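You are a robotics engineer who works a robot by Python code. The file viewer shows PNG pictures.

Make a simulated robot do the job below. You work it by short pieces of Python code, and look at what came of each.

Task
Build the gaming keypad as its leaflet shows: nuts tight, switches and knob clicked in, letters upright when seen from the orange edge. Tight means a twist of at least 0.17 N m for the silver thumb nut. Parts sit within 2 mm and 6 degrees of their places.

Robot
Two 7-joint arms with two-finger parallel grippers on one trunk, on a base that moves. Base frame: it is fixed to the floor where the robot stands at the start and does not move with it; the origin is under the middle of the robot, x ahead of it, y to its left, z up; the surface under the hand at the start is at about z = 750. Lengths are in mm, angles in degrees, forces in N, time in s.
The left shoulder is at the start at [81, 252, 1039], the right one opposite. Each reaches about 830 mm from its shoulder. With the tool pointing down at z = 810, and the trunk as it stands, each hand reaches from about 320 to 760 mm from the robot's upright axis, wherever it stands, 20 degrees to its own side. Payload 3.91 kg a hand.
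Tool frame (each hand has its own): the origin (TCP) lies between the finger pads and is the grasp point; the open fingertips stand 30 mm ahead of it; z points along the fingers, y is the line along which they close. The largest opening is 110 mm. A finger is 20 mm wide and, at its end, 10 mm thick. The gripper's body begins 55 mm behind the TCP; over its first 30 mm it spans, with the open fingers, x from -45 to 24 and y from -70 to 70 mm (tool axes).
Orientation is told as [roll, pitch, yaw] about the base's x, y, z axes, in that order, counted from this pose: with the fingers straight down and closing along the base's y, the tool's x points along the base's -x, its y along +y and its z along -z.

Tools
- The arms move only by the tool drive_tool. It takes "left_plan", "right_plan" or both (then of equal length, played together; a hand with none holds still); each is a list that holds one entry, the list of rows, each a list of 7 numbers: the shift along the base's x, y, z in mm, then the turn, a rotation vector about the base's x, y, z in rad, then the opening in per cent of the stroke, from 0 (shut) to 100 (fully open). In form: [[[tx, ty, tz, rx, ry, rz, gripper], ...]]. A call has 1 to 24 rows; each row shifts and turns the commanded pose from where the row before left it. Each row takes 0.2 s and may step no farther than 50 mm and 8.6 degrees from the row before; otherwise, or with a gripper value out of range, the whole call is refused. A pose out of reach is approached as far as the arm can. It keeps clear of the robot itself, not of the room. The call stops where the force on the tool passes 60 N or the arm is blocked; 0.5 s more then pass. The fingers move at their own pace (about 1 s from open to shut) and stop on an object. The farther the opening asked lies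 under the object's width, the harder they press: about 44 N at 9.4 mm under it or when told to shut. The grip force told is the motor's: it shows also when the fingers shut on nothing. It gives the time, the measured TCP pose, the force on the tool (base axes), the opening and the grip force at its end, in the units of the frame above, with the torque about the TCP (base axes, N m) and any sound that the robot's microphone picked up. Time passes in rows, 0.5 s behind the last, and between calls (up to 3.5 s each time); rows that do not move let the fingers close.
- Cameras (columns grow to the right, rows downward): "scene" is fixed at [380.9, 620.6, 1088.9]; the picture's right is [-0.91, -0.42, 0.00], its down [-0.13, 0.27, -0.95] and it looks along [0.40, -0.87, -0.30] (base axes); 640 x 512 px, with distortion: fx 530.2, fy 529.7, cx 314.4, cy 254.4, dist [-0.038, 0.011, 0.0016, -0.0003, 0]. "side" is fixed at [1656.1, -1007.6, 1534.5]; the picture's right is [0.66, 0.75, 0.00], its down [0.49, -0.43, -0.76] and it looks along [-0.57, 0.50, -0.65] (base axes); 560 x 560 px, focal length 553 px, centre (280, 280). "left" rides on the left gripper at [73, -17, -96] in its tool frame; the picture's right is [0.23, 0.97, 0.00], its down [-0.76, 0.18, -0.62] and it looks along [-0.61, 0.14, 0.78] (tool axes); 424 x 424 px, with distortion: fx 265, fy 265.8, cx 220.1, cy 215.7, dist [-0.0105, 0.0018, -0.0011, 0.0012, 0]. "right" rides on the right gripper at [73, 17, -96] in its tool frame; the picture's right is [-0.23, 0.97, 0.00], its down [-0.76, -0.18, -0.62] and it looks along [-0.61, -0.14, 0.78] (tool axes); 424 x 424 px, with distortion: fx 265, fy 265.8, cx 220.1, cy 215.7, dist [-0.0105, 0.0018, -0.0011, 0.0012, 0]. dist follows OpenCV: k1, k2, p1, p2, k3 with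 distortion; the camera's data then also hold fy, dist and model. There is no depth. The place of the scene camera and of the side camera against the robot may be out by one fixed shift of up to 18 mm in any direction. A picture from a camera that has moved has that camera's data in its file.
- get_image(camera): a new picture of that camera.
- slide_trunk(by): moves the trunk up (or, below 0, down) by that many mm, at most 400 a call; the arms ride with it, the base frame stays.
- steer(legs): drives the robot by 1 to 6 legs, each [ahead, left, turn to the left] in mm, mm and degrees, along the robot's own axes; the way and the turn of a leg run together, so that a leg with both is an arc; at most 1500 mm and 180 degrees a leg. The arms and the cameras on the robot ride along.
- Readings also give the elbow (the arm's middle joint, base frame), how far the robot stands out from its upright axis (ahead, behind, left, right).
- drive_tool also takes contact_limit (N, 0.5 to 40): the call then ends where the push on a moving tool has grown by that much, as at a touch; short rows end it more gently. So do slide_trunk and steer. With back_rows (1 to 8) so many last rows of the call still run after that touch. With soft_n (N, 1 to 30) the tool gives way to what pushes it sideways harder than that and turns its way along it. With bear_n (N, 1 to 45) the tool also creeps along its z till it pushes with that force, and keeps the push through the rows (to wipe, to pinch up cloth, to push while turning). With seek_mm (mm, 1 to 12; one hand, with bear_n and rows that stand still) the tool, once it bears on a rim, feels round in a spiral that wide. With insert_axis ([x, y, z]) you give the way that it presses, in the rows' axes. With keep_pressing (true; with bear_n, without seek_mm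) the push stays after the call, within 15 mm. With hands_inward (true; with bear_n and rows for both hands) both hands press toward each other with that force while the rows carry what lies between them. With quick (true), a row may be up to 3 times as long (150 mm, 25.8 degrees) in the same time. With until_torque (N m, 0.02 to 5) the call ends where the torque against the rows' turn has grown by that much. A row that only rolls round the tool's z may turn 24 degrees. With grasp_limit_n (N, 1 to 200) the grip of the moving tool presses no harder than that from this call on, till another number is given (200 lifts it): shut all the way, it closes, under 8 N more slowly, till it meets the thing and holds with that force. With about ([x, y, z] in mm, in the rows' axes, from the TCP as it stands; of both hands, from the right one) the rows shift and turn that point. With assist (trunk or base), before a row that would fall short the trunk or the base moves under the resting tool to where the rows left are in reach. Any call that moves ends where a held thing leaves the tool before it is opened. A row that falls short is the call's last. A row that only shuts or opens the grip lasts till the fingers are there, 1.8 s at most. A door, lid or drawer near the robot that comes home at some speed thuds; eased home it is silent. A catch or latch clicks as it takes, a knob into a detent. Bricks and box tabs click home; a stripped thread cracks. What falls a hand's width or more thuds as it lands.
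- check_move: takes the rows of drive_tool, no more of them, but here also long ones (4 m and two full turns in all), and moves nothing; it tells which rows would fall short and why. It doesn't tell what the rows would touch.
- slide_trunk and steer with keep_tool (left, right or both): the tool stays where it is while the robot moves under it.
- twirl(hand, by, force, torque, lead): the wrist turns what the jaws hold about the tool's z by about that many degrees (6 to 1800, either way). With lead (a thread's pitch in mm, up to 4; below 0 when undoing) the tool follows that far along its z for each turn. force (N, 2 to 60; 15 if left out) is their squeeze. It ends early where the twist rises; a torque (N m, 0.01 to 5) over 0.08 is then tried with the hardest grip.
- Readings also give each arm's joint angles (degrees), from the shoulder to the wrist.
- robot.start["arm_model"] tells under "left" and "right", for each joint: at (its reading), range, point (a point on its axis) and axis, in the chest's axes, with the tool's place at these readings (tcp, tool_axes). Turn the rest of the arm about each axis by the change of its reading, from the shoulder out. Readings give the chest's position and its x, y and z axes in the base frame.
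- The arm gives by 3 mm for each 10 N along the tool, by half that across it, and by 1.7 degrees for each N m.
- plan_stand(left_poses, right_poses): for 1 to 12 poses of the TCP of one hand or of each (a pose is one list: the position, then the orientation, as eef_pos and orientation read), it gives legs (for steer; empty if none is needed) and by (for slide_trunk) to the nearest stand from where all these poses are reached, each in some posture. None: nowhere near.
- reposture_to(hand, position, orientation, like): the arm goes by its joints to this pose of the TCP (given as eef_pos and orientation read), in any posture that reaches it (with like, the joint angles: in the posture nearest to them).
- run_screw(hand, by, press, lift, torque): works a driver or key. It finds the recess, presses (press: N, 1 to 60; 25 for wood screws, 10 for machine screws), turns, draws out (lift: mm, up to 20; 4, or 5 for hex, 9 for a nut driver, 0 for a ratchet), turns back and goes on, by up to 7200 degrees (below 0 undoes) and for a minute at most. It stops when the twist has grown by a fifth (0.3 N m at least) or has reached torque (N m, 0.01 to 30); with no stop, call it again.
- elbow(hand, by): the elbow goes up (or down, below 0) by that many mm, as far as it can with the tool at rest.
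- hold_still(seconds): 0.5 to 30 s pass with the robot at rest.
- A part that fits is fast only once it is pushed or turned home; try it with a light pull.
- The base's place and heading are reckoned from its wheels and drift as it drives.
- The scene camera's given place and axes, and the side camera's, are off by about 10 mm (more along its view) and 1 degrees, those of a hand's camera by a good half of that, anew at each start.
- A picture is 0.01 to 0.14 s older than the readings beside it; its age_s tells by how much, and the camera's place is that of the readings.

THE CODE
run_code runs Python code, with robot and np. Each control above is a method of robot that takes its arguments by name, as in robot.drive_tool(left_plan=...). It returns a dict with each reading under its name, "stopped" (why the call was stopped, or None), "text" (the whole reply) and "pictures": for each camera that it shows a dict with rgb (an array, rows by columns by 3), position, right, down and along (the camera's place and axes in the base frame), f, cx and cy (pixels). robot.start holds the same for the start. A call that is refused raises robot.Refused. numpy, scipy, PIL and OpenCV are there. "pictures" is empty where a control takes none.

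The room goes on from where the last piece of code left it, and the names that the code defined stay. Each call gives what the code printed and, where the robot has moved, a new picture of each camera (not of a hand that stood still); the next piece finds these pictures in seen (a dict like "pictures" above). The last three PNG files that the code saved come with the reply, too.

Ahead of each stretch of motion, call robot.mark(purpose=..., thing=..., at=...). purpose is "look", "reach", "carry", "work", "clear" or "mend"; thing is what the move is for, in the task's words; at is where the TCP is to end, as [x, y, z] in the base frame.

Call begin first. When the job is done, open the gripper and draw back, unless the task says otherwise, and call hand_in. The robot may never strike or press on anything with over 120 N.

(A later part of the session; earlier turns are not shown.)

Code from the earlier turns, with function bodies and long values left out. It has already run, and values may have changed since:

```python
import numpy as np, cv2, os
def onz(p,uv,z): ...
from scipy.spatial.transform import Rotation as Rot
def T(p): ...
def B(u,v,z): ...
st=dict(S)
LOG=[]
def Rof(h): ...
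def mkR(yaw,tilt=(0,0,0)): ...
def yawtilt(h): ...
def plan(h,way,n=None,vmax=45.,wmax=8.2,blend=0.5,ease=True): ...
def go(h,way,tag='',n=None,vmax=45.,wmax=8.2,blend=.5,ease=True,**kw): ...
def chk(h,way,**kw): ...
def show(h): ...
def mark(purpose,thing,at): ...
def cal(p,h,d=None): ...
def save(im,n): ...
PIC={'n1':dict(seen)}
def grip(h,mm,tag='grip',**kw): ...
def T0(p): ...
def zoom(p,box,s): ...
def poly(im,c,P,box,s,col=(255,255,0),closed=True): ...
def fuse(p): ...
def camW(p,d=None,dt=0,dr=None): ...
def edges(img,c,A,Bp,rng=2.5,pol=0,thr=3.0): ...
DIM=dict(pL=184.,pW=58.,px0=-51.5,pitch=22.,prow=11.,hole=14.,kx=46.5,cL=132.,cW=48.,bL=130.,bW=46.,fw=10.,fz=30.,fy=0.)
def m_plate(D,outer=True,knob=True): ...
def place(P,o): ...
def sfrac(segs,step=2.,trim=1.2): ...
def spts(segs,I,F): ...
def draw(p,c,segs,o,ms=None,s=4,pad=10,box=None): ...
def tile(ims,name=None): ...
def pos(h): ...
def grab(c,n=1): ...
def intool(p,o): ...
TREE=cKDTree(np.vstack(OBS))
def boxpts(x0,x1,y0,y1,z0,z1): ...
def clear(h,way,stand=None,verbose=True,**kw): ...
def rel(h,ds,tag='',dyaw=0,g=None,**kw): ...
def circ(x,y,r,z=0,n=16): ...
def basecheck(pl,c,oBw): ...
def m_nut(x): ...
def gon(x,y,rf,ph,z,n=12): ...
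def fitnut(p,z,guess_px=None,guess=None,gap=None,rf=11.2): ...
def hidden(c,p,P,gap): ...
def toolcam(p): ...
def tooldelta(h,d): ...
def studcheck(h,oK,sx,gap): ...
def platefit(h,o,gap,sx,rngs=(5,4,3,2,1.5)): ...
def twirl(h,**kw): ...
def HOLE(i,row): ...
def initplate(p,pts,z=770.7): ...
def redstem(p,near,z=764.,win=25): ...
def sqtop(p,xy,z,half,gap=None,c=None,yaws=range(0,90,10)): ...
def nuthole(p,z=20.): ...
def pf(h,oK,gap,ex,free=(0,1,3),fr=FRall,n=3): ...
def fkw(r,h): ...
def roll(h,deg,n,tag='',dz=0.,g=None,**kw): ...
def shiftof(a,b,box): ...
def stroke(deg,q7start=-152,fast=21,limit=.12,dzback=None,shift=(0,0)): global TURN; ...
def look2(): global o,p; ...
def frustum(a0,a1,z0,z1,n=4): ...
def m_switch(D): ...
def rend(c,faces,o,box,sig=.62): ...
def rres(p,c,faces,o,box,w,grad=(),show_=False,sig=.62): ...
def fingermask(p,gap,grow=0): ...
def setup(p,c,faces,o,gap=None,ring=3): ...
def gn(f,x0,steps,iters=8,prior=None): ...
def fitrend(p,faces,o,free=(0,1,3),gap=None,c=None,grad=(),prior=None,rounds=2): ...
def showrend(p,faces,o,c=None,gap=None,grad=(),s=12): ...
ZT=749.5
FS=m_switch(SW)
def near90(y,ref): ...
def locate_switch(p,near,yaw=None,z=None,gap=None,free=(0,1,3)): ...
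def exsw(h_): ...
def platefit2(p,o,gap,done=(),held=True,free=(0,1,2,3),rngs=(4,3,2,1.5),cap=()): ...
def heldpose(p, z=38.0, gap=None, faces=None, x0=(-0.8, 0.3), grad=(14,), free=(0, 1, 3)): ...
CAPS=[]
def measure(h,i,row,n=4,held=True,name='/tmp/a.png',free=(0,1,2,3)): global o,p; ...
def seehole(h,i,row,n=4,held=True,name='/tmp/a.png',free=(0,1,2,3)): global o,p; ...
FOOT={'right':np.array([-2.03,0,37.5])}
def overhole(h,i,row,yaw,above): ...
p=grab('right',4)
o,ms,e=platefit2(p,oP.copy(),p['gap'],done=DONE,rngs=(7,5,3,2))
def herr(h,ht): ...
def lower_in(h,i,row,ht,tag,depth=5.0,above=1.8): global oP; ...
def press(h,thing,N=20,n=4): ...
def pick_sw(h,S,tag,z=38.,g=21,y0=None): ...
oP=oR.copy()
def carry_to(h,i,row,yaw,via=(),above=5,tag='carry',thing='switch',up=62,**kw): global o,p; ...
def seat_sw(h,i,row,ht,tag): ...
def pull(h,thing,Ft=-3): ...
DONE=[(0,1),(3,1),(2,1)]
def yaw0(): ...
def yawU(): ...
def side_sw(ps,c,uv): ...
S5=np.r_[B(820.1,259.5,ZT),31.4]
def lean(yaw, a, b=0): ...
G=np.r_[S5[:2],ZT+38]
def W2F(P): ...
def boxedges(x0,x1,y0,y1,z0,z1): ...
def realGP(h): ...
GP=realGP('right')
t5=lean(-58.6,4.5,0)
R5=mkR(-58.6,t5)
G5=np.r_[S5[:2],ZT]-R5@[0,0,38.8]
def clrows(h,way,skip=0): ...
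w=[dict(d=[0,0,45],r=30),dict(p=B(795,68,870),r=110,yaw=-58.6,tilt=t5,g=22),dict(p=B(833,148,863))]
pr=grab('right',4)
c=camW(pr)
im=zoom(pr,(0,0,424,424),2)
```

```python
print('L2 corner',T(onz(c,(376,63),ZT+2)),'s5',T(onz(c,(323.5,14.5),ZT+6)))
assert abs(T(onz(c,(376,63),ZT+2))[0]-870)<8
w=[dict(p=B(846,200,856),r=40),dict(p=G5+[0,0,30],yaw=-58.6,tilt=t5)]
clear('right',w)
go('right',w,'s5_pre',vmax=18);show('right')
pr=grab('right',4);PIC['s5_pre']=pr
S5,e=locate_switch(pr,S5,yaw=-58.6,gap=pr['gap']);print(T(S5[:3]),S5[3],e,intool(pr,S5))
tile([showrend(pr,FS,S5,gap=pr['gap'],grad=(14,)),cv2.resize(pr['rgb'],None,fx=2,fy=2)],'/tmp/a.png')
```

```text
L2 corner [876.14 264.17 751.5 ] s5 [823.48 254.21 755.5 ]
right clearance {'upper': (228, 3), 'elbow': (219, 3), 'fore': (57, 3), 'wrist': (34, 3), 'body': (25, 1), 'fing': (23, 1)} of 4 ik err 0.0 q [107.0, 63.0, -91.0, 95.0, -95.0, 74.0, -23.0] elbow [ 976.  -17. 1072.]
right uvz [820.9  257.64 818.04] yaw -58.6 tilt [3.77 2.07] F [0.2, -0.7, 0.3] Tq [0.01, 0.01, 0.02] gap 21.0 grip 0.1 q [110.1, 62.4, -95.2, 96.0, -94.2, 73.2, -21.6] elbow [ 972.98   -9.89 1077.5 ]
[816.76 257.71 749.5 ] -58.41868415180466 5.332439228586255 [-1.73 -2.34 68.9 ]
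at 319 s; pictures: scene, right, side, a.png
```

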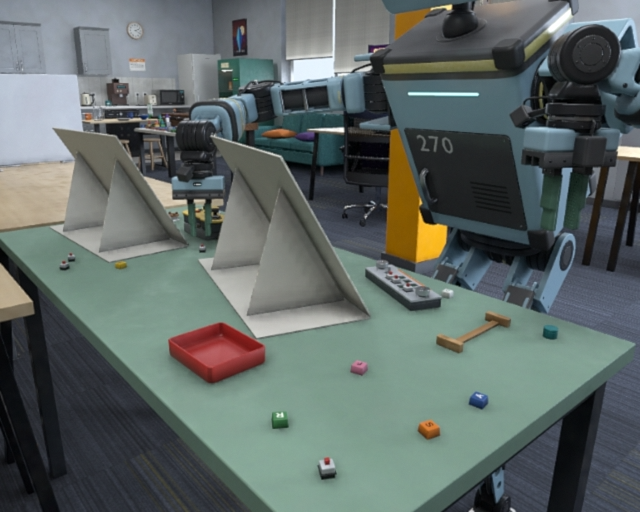

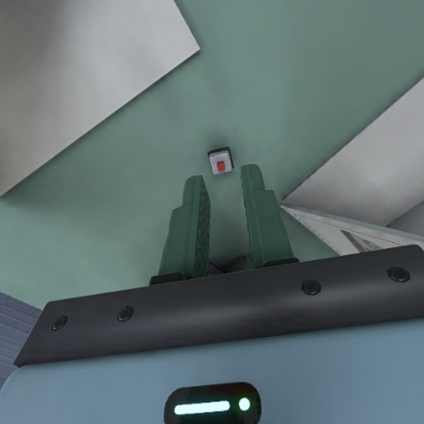

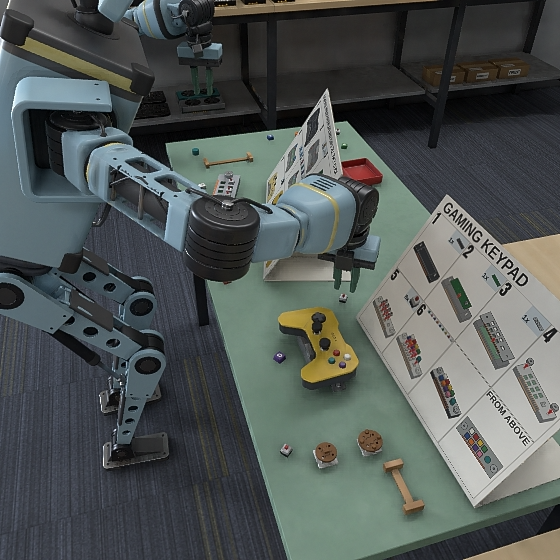

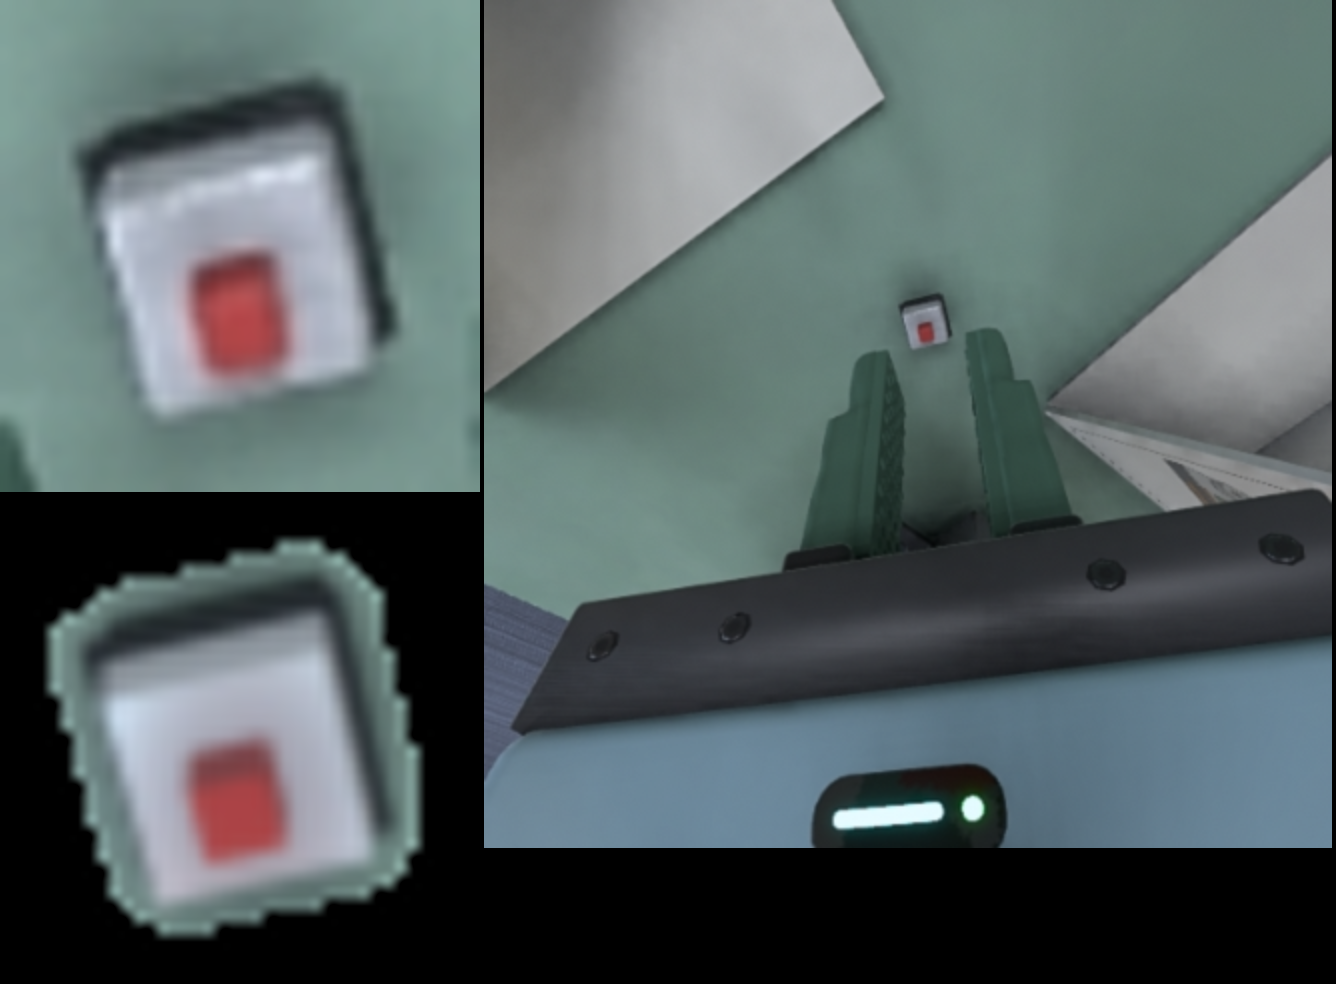

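```python
c=camW(pr);print('L2 corner',T(onz(c,(281,205),ZT+2)),'L1 back',T(onz(c,(200,49),ZT+2)))
LEAN={'left':0.,'right':0.}
def pick_sw(h,S,tag,z=38.,g=21,y0=None,a=0.):
    y0={'left':.4,'right':0.}[h] if y0 is None else y0
    yaw=near90(S[3],yawtilt(h)[0]);t=lean(yaw,a);R=mkR(yaw,t)
    G=np.r_[S[:2],ZT+9]-R@[0,y0,z-9]
    mark('reach','switch',G)
    go(h,[dict(p=G+[0,0,12],yaw=yaw,tilt=t,g=g,r=6),dict(p=G)],tag+'_down',vmax=16)
    q=grab(h,2);Sb,e=locate_switch(q,S,yaw=yaw,gap=q['gap']);it=intool(q,Sb);print('in tool',it.round(2),'F',st[h+'_force'])
    if abs(it[1]-y0)>3 or abs(it[0])>4.5 or st[h+'_force'][2]>4: print('NOT CLOSING');return None
    grip(h,0);show(h)
    q=grab(h,4);PIC[tag+'_held']=q
    t_,R_=fuse(q);S0=np.r_[t_+R_@[it[0],y0,it[2]],yaw];S0[2]=ZT
    Sh,e=fitrend(q,FS,S0,grad=(14,),gap=q['gap']);hp=intool(q,Sh);print('held',hp.round(2),'dyaw %.1f'%(Sh[3]-yawtilt(h)[0]),e)
    save(showrend(q,FS,Sh,gap=q['gap'],grad=(14,)),'/tmp/a.png')
    FOOT[h]=hp+[.4,0,0];LEAN[h]=a;return hp
def overhole(h,i,row,yaw,above):
    return place(HOLE(i,row),oP)+[0,0,above]-mkR(yaw,lean(yaw,LEAN[h]))@FOOT[h]
def herr(h,ht):
    # error in the tool's frame with its lean taken out (z down)
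    y=yawtilt(h)[0];return mkR(y).T@mkR(y,lean(y,LEAN[h]))@(ht-FOOT[h])
def Rlev(h): return mkR(yawtilt(h)[0])
def carry_to(h,i,row,yaw,via=(),above=5,tag='carry',thing='switch',up=62,cl=18,**kw):
    global o,p
    P=overhole(h,i,row,yaw,above)
    w=([dict(d=[0,0,up],r=35)] if up else [])+list(via)+[dict(p=P+[0,0,30],yaw=yaw,tilt=lean(yaw,LEAN[h]),r=20),dict(p=P)]
    b=clear(h,w);t=chk(h,w);print(t[:200])
    assert min(v[0] for v in b.values())>cl and 'every row' in t
    mark('carry',thing,P);go(h,w,tag,**kw);show(h)
    p=grab(h,4);PIC[tag]=p
    o,ms,e=platefit2(p,oP.copy(),p['gap'],done=DONE,rngs=(7,5,3,2),cap=CAPS)
    ht=seehole(h,i,row,name=None);print('err',herr(h,ht).round(2))
    o_,ms,e=platefit2(p,o,p['gap'],done=DONE,cap=CAPS)
    save(draw(p,camW(p),m_plate(DIM),o,ms,s=4,box=(80,0,330,240) if h=='right' else (150,0,400,240)),'/tmp/a.png')
    return ht
def lower_in(h,i,row,ht,tag,depth=5.2,above=.8,thing='switch'):
    e=herr(h,ht);dy=((o[3]-yawtilt(h)[0]+45)%90)-45
    mark('carry',thing,pos(h)+Rlev(h)@(e+[0,0,depth]))
    if np.linalg.norm(e[:2])>.7 or e[2]>3:
        m=np.r_[e[:2]*(.9 if np.linalg.norm(e[:2])>1.5 else .75),max(e[2]-above,0)]
        rel(h,[Rlev(h)@m*f for f in(.6,.4)],tag+'_low',dyaw=dy if abs(dy)>.6 else 0)
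        ht=seehole(h,i,row,name=None);e=herr(h,ht);print('err',e.round(2))
    if np.linalg.norm(e[:2])>1.6: print('too far off');return ht
    l=Rlev(h)@np.r_[e[:2]*.75,0];dz=e[2]+depth;a=max(e[2]-.3,0.3)
    n=int(np.ceil((dz-a)/1.5))
    rel(h,[l+[0,0,-a]]+[[0,0,-(dz-a)/n]]*n,tag+'_in',contact_limit=8)
    show(h);ht=seehole(h,i,row,name=None);print('err',herr(h,ht).round(2));return ht
pick_sw('right',S5,'s5',z=38.6,a=4.5)
```

```text
L2 corner [878.13 261.34 751.5 ] L1 back [763.87 298.01 751.5 ]
in tool [-1.41 -1.01 37.53] F [-0.2, -0.4, 0.1]
right uvz [818.84 257.02 786.69] yaw -58.6 tilt [3.87 2.48] F [0.2, -0.5, 0.6] Tq [-0.03, 0.0, 0.02] gap 14.1 grip 44.2 q [106.5, 61.1, -95.8, 93.9, -95.6, 69.5, -22.2] elbow [ 973.58  -11.92 1065.8 ]
held [-0.8  -0.21 37.19] dyaw -0.2 3.8918213595793456
at 321 s; pictures: scene, right, side, a.png
```

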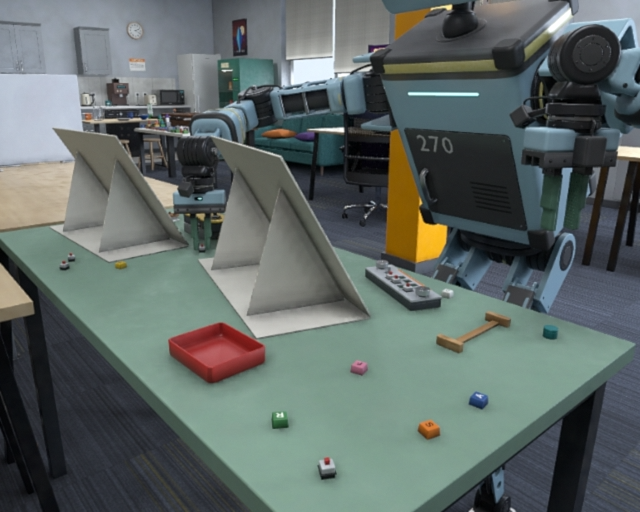

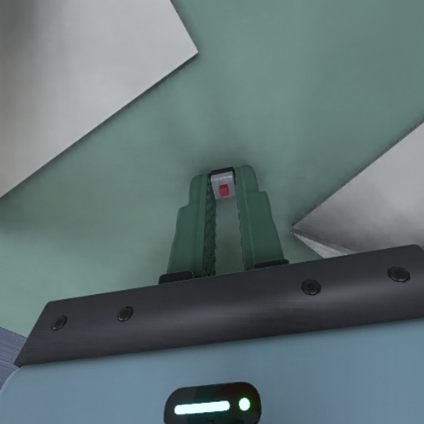

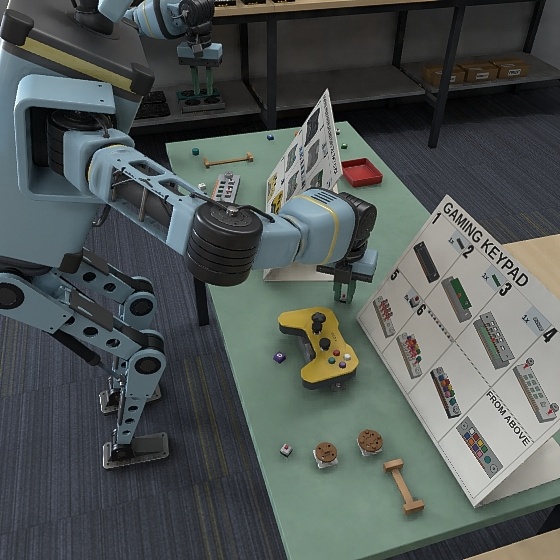

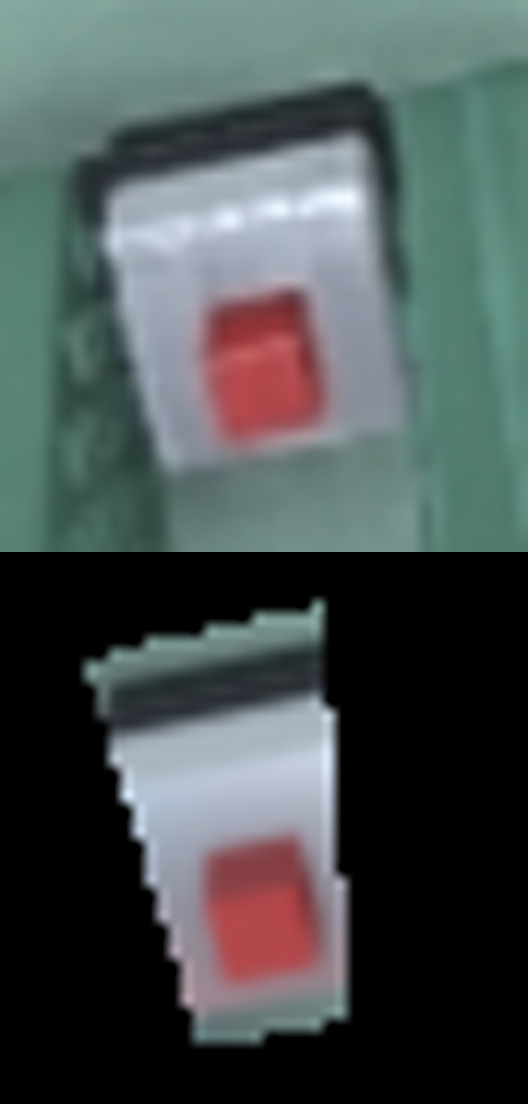

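```python
mark('mend','switch',pos('right')+[0,0,1.8])
grip('right',18)
rel('right',[[0,0,1.8]],'s5_up')
grip('right',0);show('right')
def held_sw(h,tag,x0=0,y0=None,gap=None):
    y0={'left':.4,'right':0.}[h] if y0 is None else y0
    q=grab(h,4);PIC[tag+'_held']=q;yaw=yawtilt(h)[0]
    t_,R_=fuse(q);S0=np.r_[t_+R_@[x0,y0,t_[2]-ZT],yaw];S0[2]=ZT
    Sh,e=fitrend(q,FS,S0,grad=(14,),gap=q['gap']);hp=intool(q,Sh);print('held',hp.round(2),'dyaw %.1f'%(Sh[3]-yaw),e)
    save(showrend(q,FS,Sh,gap=q['gap'],grad=(14,)),'/tmp/a.png');FOOT[h]=hp+[.4,0,0];return hp
held_sw('right','s5',-.8)
```

```text
right uvz [819.27 256.86 787.84] yaw -58.6 tilt [3.87 2.48] F [0.0, -0.2, -0.1] Tq [-0.05, -0.01, 0.0] gap 11.8 grip 43.3 q [106.7, 61.2, -95.7, 94.1, -95.5, 69.7, -22.2] elbow [ 970.61  -13.61 1064.5 ]
held [-0.97 -0.03 38.35] dyaw 0.4 3.668042809739472
at 323 s; pictures: scene, side, a.png
```

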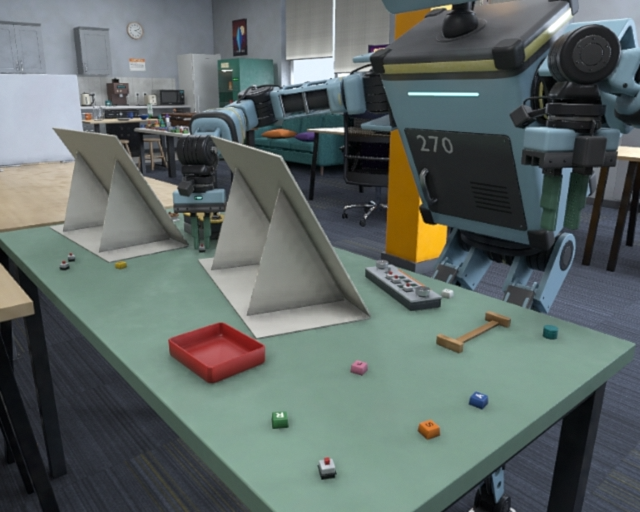

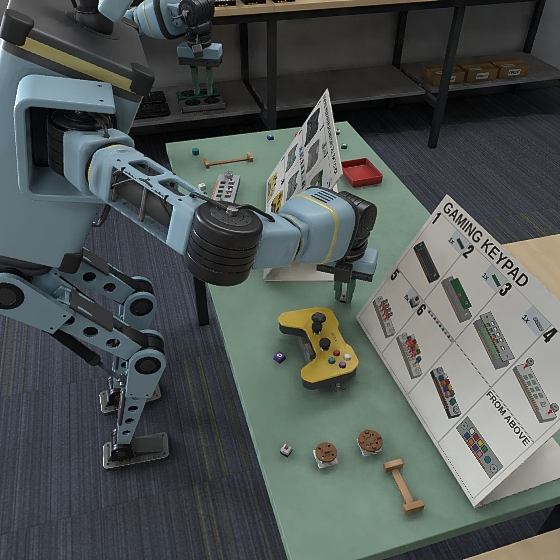

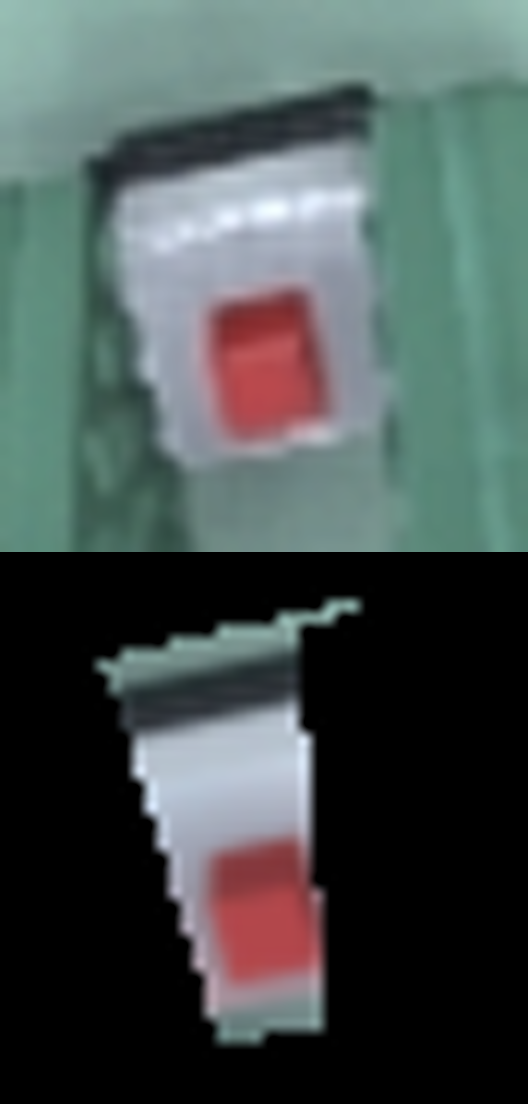

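```python
oP[:3]=B(359.4,101.8,771.9);oP[3]=-45.72
via=[dict(d=[0,0,32],r=20),dict(p=B(846,200,860),r=40),dict(p=B(833,140,866),r=40),dict(p=B(790,62,866),r=80)]
ht=carry_to('right',1,1,-45.5,via=via,up=0,tag='s5_over',vmax=36)
```

```text
right clearance {'upper': (78, 14), 'elbow': (69, 14), 'fore': (55, 0), 'wrist': (32, 0), 'body': (26, 2), 'fing': (29, 2)} of 18 ik err 1.0 q [107.0, -1.0, -96.0, 97.0, -105.0, 82.0, 30.0] elbow [ 662.  131. 1033.]
every row is in reach
right uvz [341.89 122.24 815.55] yaw -45.6 tilt [3.36 3.01] F [0.1, -0.4, -0.1] Tq [0.03, -0.02, 0.01] gap 11.8 grip 44.3 q [106.6, -0.6, -96.0, 96.5, -105.5, 81.8, 29.7] elbow [ 663.26  132.16 1034.6 ]
plate [360.25 101.31 770.53] yaw -45.69 e 0.05 33 hole in tool [-2.06 -1.42 44.92] dyaw -0.08
err [-0.97 -1.38  6.67]
at 327 s; pictures: scene, right, side, a.png
```

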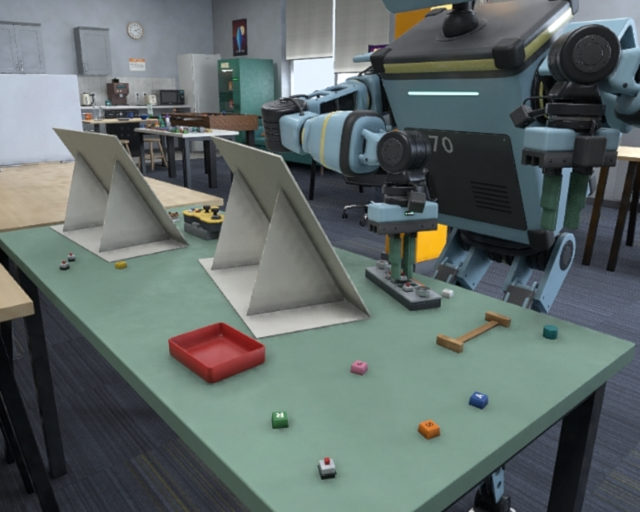

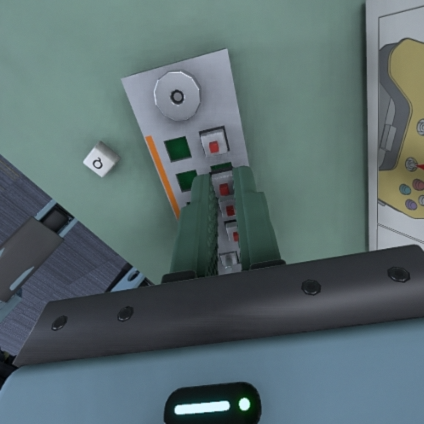

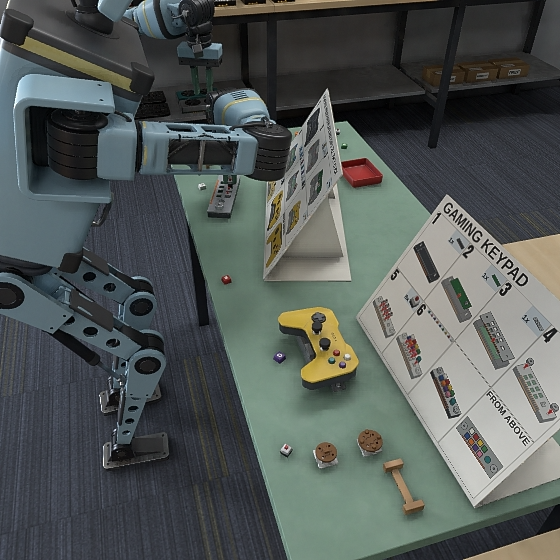

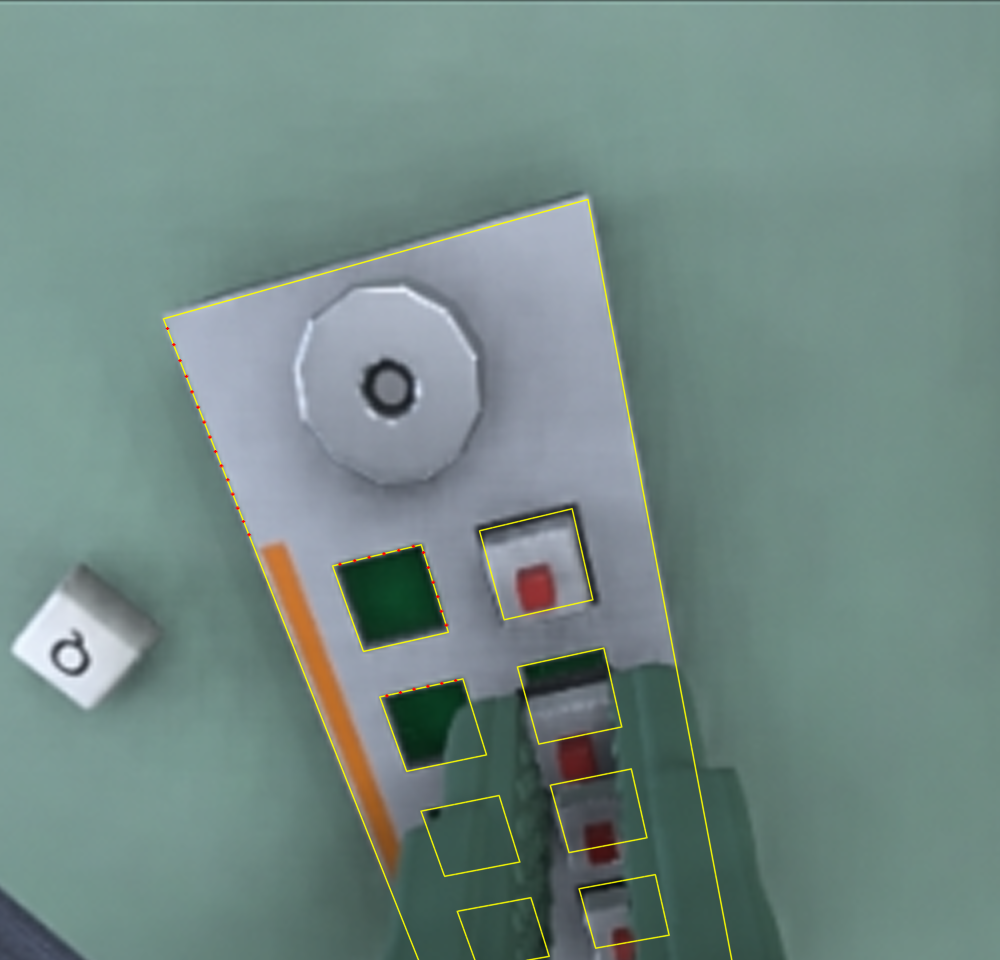

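```python
def measure(p,c,segs,o,gap,rng,step=2.,front=None,thr=3.,excl=None,trim=1.2,tol=.1):
    I,F=sfrac(segs,step,trim);A=place(spts(segs,I,F),o);Bq=place(spts(segs,I,F+.01),o)
    q,n,ok,gs=edges(p['rgb'].astype(np.float32),c,A,Bq,rng,0,thr)
    if gap is not None: ok&=~hidden(c,p,A,gap)
    if front is not None:
        d=Bq-A;nn=np.c_[d[:,1],-d[:,0]];nn/=np.linalg.norm(nn,axis=1)[:,None];v=(np.array(c['position'])-A)
        ok&=~(np.array(front)[I]*(nn*v[:,:2]).sum(1)/v[:,2]>tol)
    if excl is not None: ok&=~excl(spts(segs,I,F),I)
    return I[ok],F[ok],q[ok],n[ok]
o[2]=771.7
ht=seehole('right',1,1,name=None);print(herr('right',ht))
o_,ms,e=platefit2(p,o,p['gap'],done=DONE,cap=CAPS)
save(draw(p,camW(p),m_plate(DIM),o,ms,s=6,box=(110,30,280,210)),'/tmp/a.png')
```

```text
plate [359.88 101.72 771.45] yaw -45.70 e 0.09 91 hole in tool [-1.5  -1.16 44.05] dyaw -0.09
[-0.48 -1.12  5.75]
at 327 s; pictures: a.png
```

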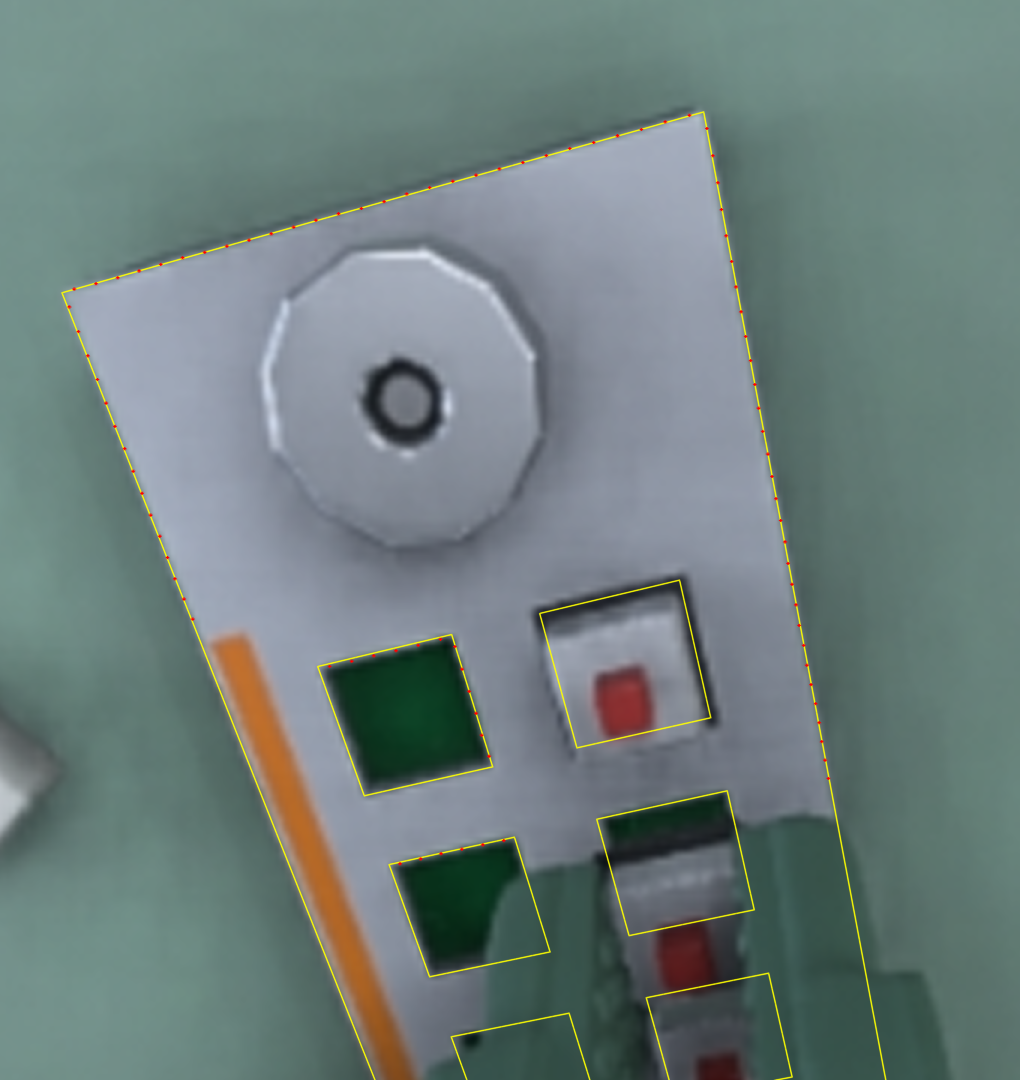

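```python
def seat_sw(h,i,row,ht,tag):
    n0=len(LOG);snapped=lambda:any('snap' in r['text'] for _,r in LOG[n0:])
    ht=lower_in(h,i,row,ht,tag)
    for k in range(2):
        e=herr(h,ht)
        if e[2]<=-3.2 or np.linalg.norm(e[:2])>2:break
        l=Rlev(h)@np.r_[e[:2]*.9,0];F=max(st[h+'_force'][2],0);up=max(F-1,0)*.3;dn=up+5.2+e[2]-F*.3+.5
        rel(h,[l*.5+[0,0,up],l*.5]+[[0,0,-dn/3]]*3,tag+'_in2',contact_limit=8);show(h)
        ht=seehole(h,i,row,name=None);print('err',herr(h,ht).round(2))
    if herr(h,ht)[2]>-3.2: print('NOT IN');return False
    press(h,'switch',N=15,n=3)
    if not snapped(): print('NO SNAP');return False
    pull(h,'switch')
    ht=seehole(h,i,row,name=None);print('err',herr(h,ht).round(2))
    if st[h+'_force'][2]<-1.4 and herr(h,ht)[2]<-4.3: DONE.append((i,row));return True
    return False
print(seat_sw('right',1,1,ht,'s5'))
```

```text
plate [359.67 102.06 771.24] yaw -45.69 e 0.07 97 hole in tool [-0.13  0.47 39.57] dyaw -0.09
err [0.53 0.5  1.18]
right uvz [341.69 121.21 804.5 ] yaw -45.6 tilt [3.36 3.01] F [1.0, 1.0, 0.6] Tq [0.03, -0.01, 0.02] gap 11.8 grip 44.2 q [105.6, -0.7, -96.9, 95.9, -106.5, 80.9, 29.5] elbow [ 662.86  129.9  1033.7 ]
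plate [359.74 101.78 771.48] yaw -45.68 e 0.09 89 hole in tool [-0.09 -0.14 32.98] dyaw -0.08
err [ 0.06 -0.11 -5.39]
>> heard: snap
right uvz [340.82 120.11 803.21] yaw -45.6 tilt [3.36 3.01] F [2.7, -3.2, 14.4] Tq [-0.12, -0.05, -0.01] gap 11.8 grip 43.9 q [105.4, -0.7, -97.0, 95.7, -106.7, 80.8, 29.4] elbow [ 660.14  128.87 1028.1 ]
up 7.0 right uvz [340.78 120.19 803.34] yaw -45.7 tilt [3.22 3.  ] F [1.4, -2.9, -2.7] Tq [-0.08, 0.01, 0.0] gap 11.8 grip 43.8 q [105.5, -0.7, -97.0, 95.8, -106.5, 81.0, 29.5] elbow [ 660.14  128.87 1028.1 ]
plate [358.92 101.05 771.9 ] yaw -45.76 e 0.08 91 hole in tool [ 0.33  0.11 31.91] dyaw -0.06
err [ 0.39  0.15 -6.49]
True
at 331 s; pictures: scene, right, side
```

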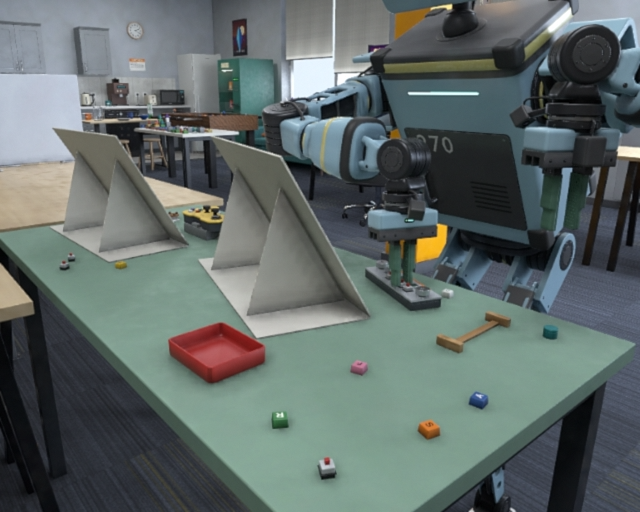

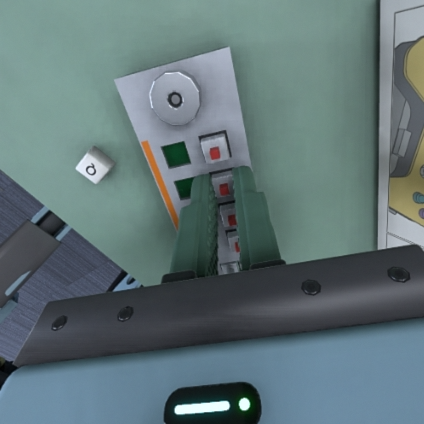

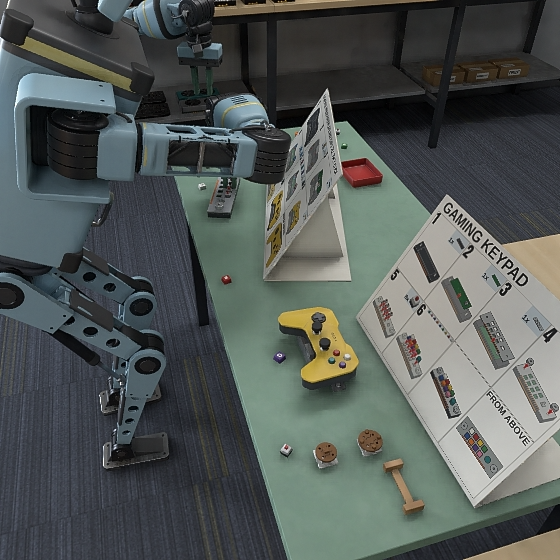

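```python
oP[:3]=B(359.3,101.5,771.6);oP[3]=-45.72
ps=grab('side',4);c=cal(ps,'side')
s=side_sw(ps,c,(1130,37))
S6=np.r_[B(*T0(s[:3])),s[3]-yaw0()+yawU()]
save(showrend(ps,FS,s,c=c,s=20),'/tmp/a.png')
for y in(near90(S6[3],-70),near90(S6[3],10)):
    w=[dict(d=[0,0,50],r=30),dict(p=B(700,68,870),r=150),dict(p=B(1060,36,870),yaw=y,tilt=[0,0,0],g=11,r=60),dict(p=np.r_[S6[:2],ZT+85],r=15),dict(p=np.r_[S6[:2],ZT+66])]
    print(y);clear('right',w);print(chk('right',w)[:300])
```

```text
8.02 [1130.    41.2  749.5] table yaw 41.7 world 17.2
8.17 [1130.    41.2  749.5] table yaw 41.2 world 16.6
8.19 [1130.    41.3  749.5] table yaw 41.6 world 17.1
-72.82895453187224
right clearance {'upper': (81, 2), 'elbow': (72, 2), 'fore': (86, 3), 'wrist': (99, 20), 'body': (70, 9), 'fing': (40, 13)} of 21 ik err 1.7 q [111.0, 102.0, -102.0, 88.0, -87.0, 70.0, -56.0] elbow [1028. -231. 1109.]
every row is in reach
17.171045468127762
right clearance {'upper': (81, 2), 'elbow': (72, 2), 'fore': (86, 3), 'wrist': (99, 20), 'body': (60, 20), 'fing': (41, 13)} of 21 ik err 1.7 q [111.0, 102.0, -102.0, 88.0, -87.0, 70.0, -146.0] elbow [1028. -231. 1109.]
every row is in reach
at 331 s; pictures: scene, side, a.png
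```

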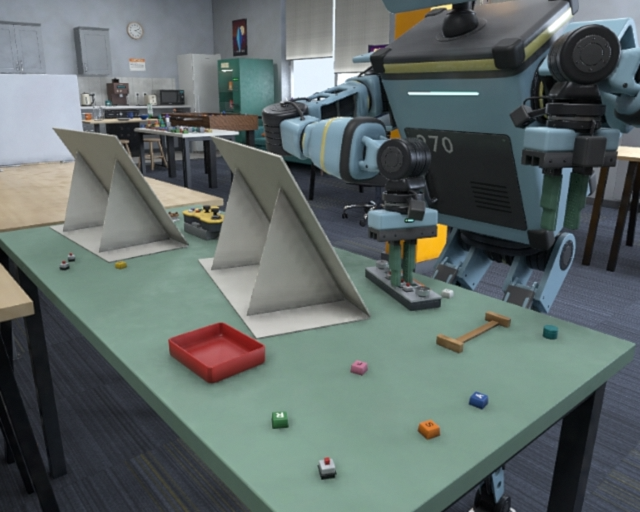

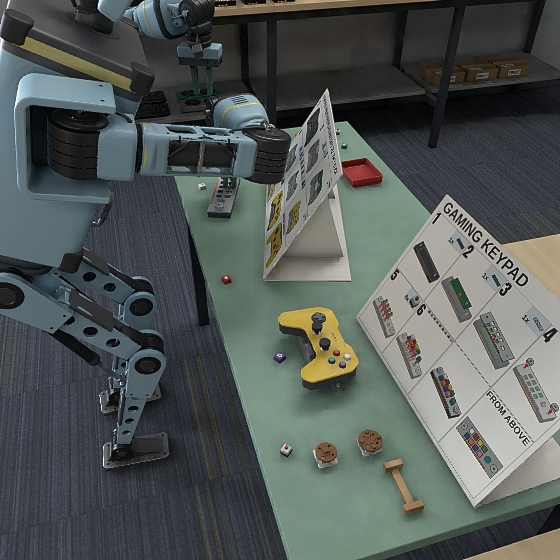

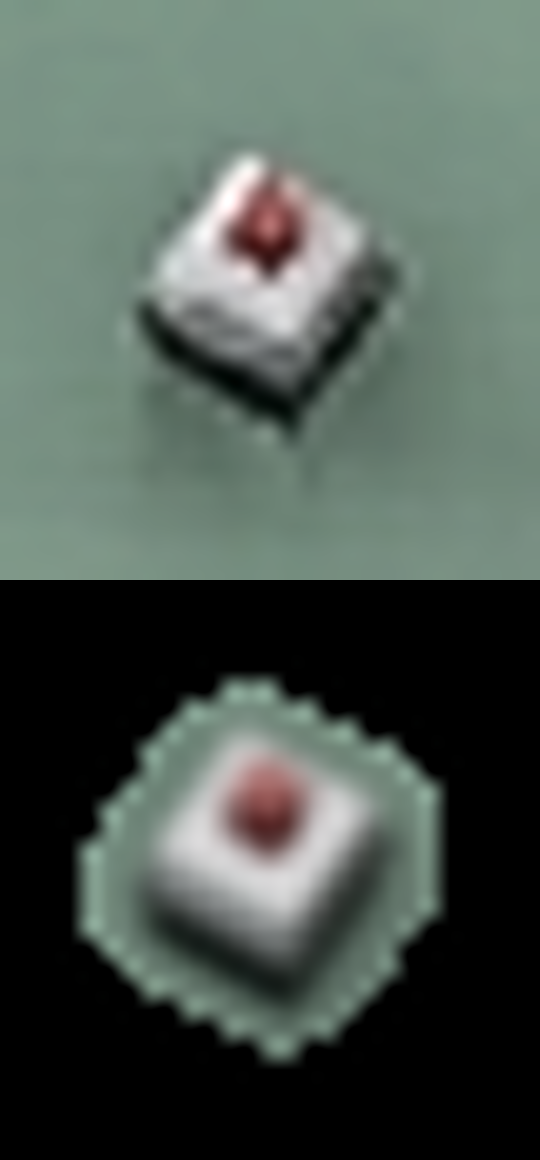

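```python
mark('clear','switch',pos('right')+[0,0,45])
grip('right',20)
y=near90(S6[3],-70)
w=[dict(d=[0,0,50],r=30),dict(p=B(700,68,870),r=150),dict(p=B(1060,36,870),yaw=y,tilt=[0,0,0],g=11,r=60),dict(p=np.r_[S6[:2],ZT+85],r=15),dict(p=np.r_[S6[:2],ZT+64])]
mark('reach','switch',np.r_[S6[:2],ZT+44])
go('right',w,'s6_pre');show('right')
pr=grab('right',4);PIC['s6_pre']=pr
S6,e=locate_switch(pr,S6,yaw=y,gap=pr['gap']);print(T(S6[:3]),S6[3],e,intool(pr,S6))
tile([showrend(pr,FS,S6,gap=pr['gap'],grad=(14,)),cv2.resize(pr['rgb'],None,fx=2,fy=2)],'/tmp/a.png')
```

```text
right uvz [1132.     40.83  814.45] yaw -72.5 tilt [0. 0.] F [0.1, 0.5, 0.4] Tq [0.01, -0.03, 0.01] gap 12.0 grip 0.0 q [110.1, 101.1, -102.2, 86.7, -86.9, 69.4, -57.1] elbow [1029.01 -229.79 1112.  ]
[1129.51   39.04  749.5 ] -74.85446662153866 5.684805679200697 [ 0.41 -3.07 65.59]
at 336 s; pictures: scene, right, side, a.png
```

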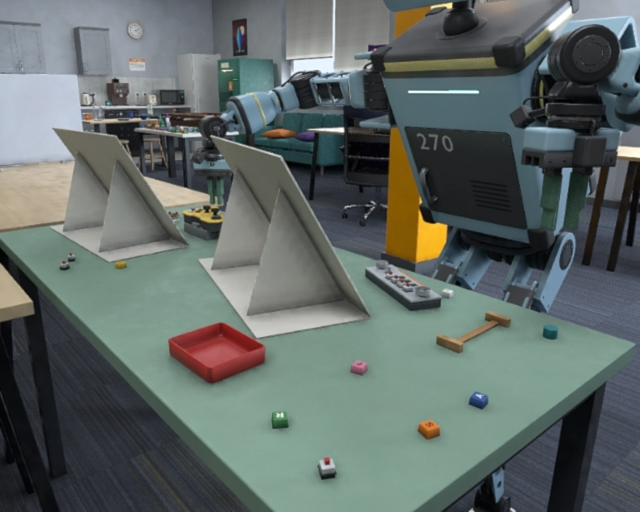

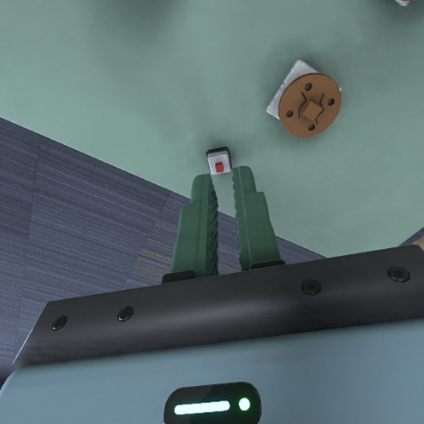

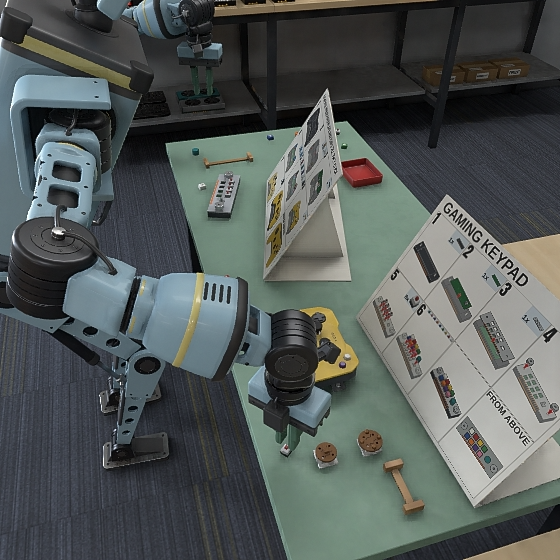

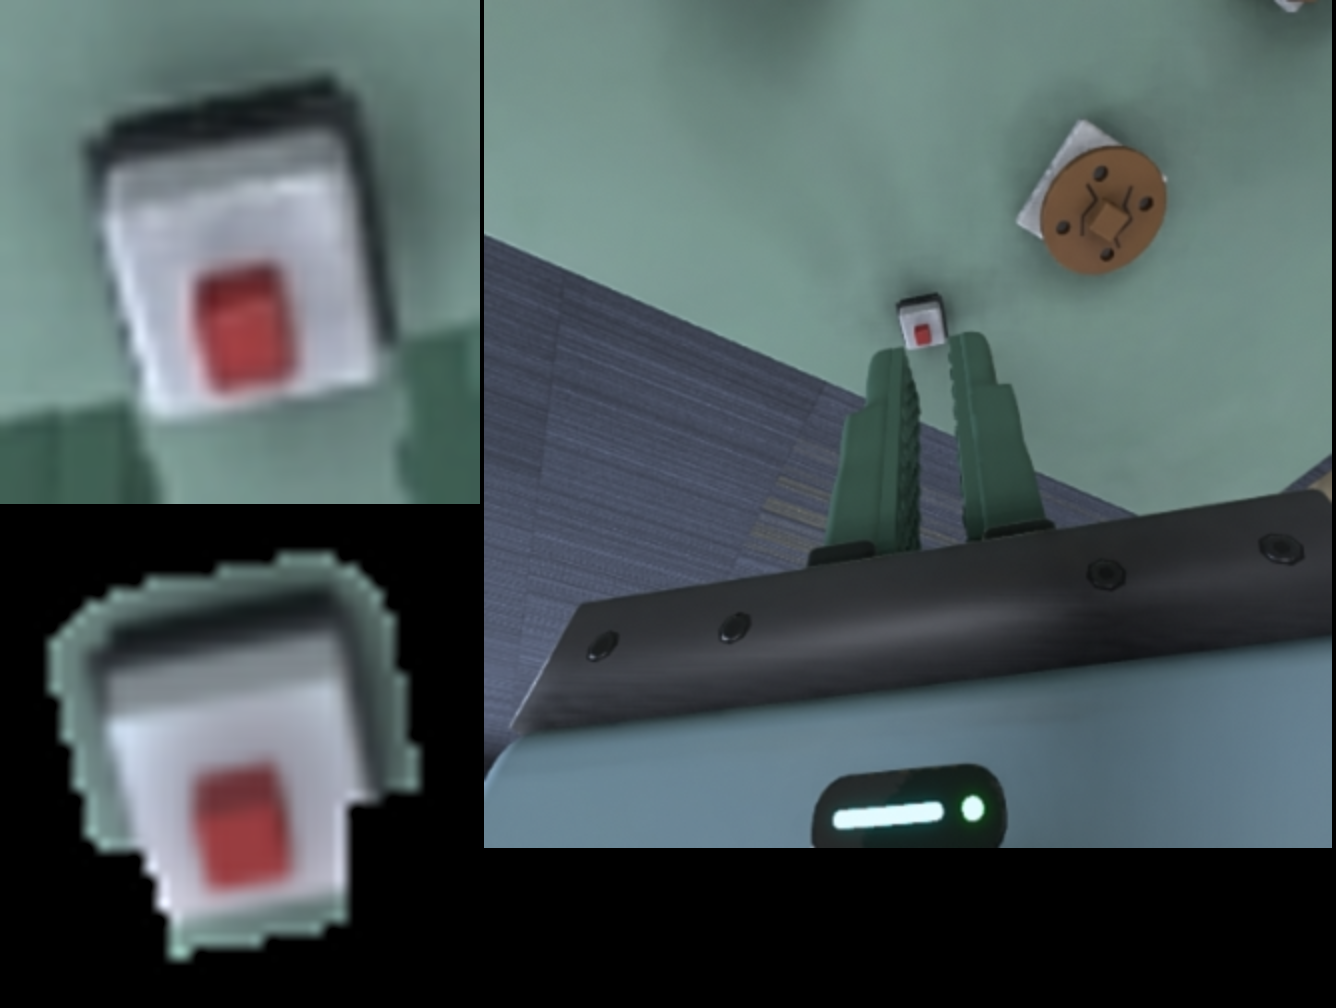

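```python
h='right';yaw=S6[3];R=mkR(yaw)
G=np.r_[S6[:2],ZT+42.3]+R@[0.2,0,0]
mark('reach','switch',G)
go(h,[dict(p=G+[0,0,10],yaw=yaw,tilt=[0,0,0],g=8.8,r=4),dict(p=G)],'s6_down',vmax=5,contact_limit=2.5)
show(h)
q=grab(h,4);PIC['s6_open']=q;Sb,e=locate_switch(q,S6,yaw=yaw,gap=q['gap']);it=intool(q,Sb);print(T(Sb[:3]),Sb[3],'in tool',it.round(2),e)
tile([showrend(q,FS,Sb,gap=q['gap'],grad=(14,)),zoom(q,(180,140,270,230),10)],'/tmp/a.png')
```

```text
STOPPED: stopped in row 7 (right hand): the force on the tool changed by as much as was asked; the commanded pose now lies on the row's line, as far along as the tool got
right uvz [1127.98   39.26  792.69] yaw -74.6 tilt [-0.1  -0.03] F [-0.1, -0.1, -0.3] Tq [0.02, 0.0, 0.0] gap 10.0 grip 0.1 q [108.0, 100.0, -104.5, 86.4, -86.3, 65.1, -54.4] elbow [1029.8 -221.4 1110.4]
[1129.25   39.4   749.5 ] -75.81576716197412 in tool [-0.93  0.8  42.8 ] 2.837612363354786
at 339 s; pictures: scene, right, side, a.png
```

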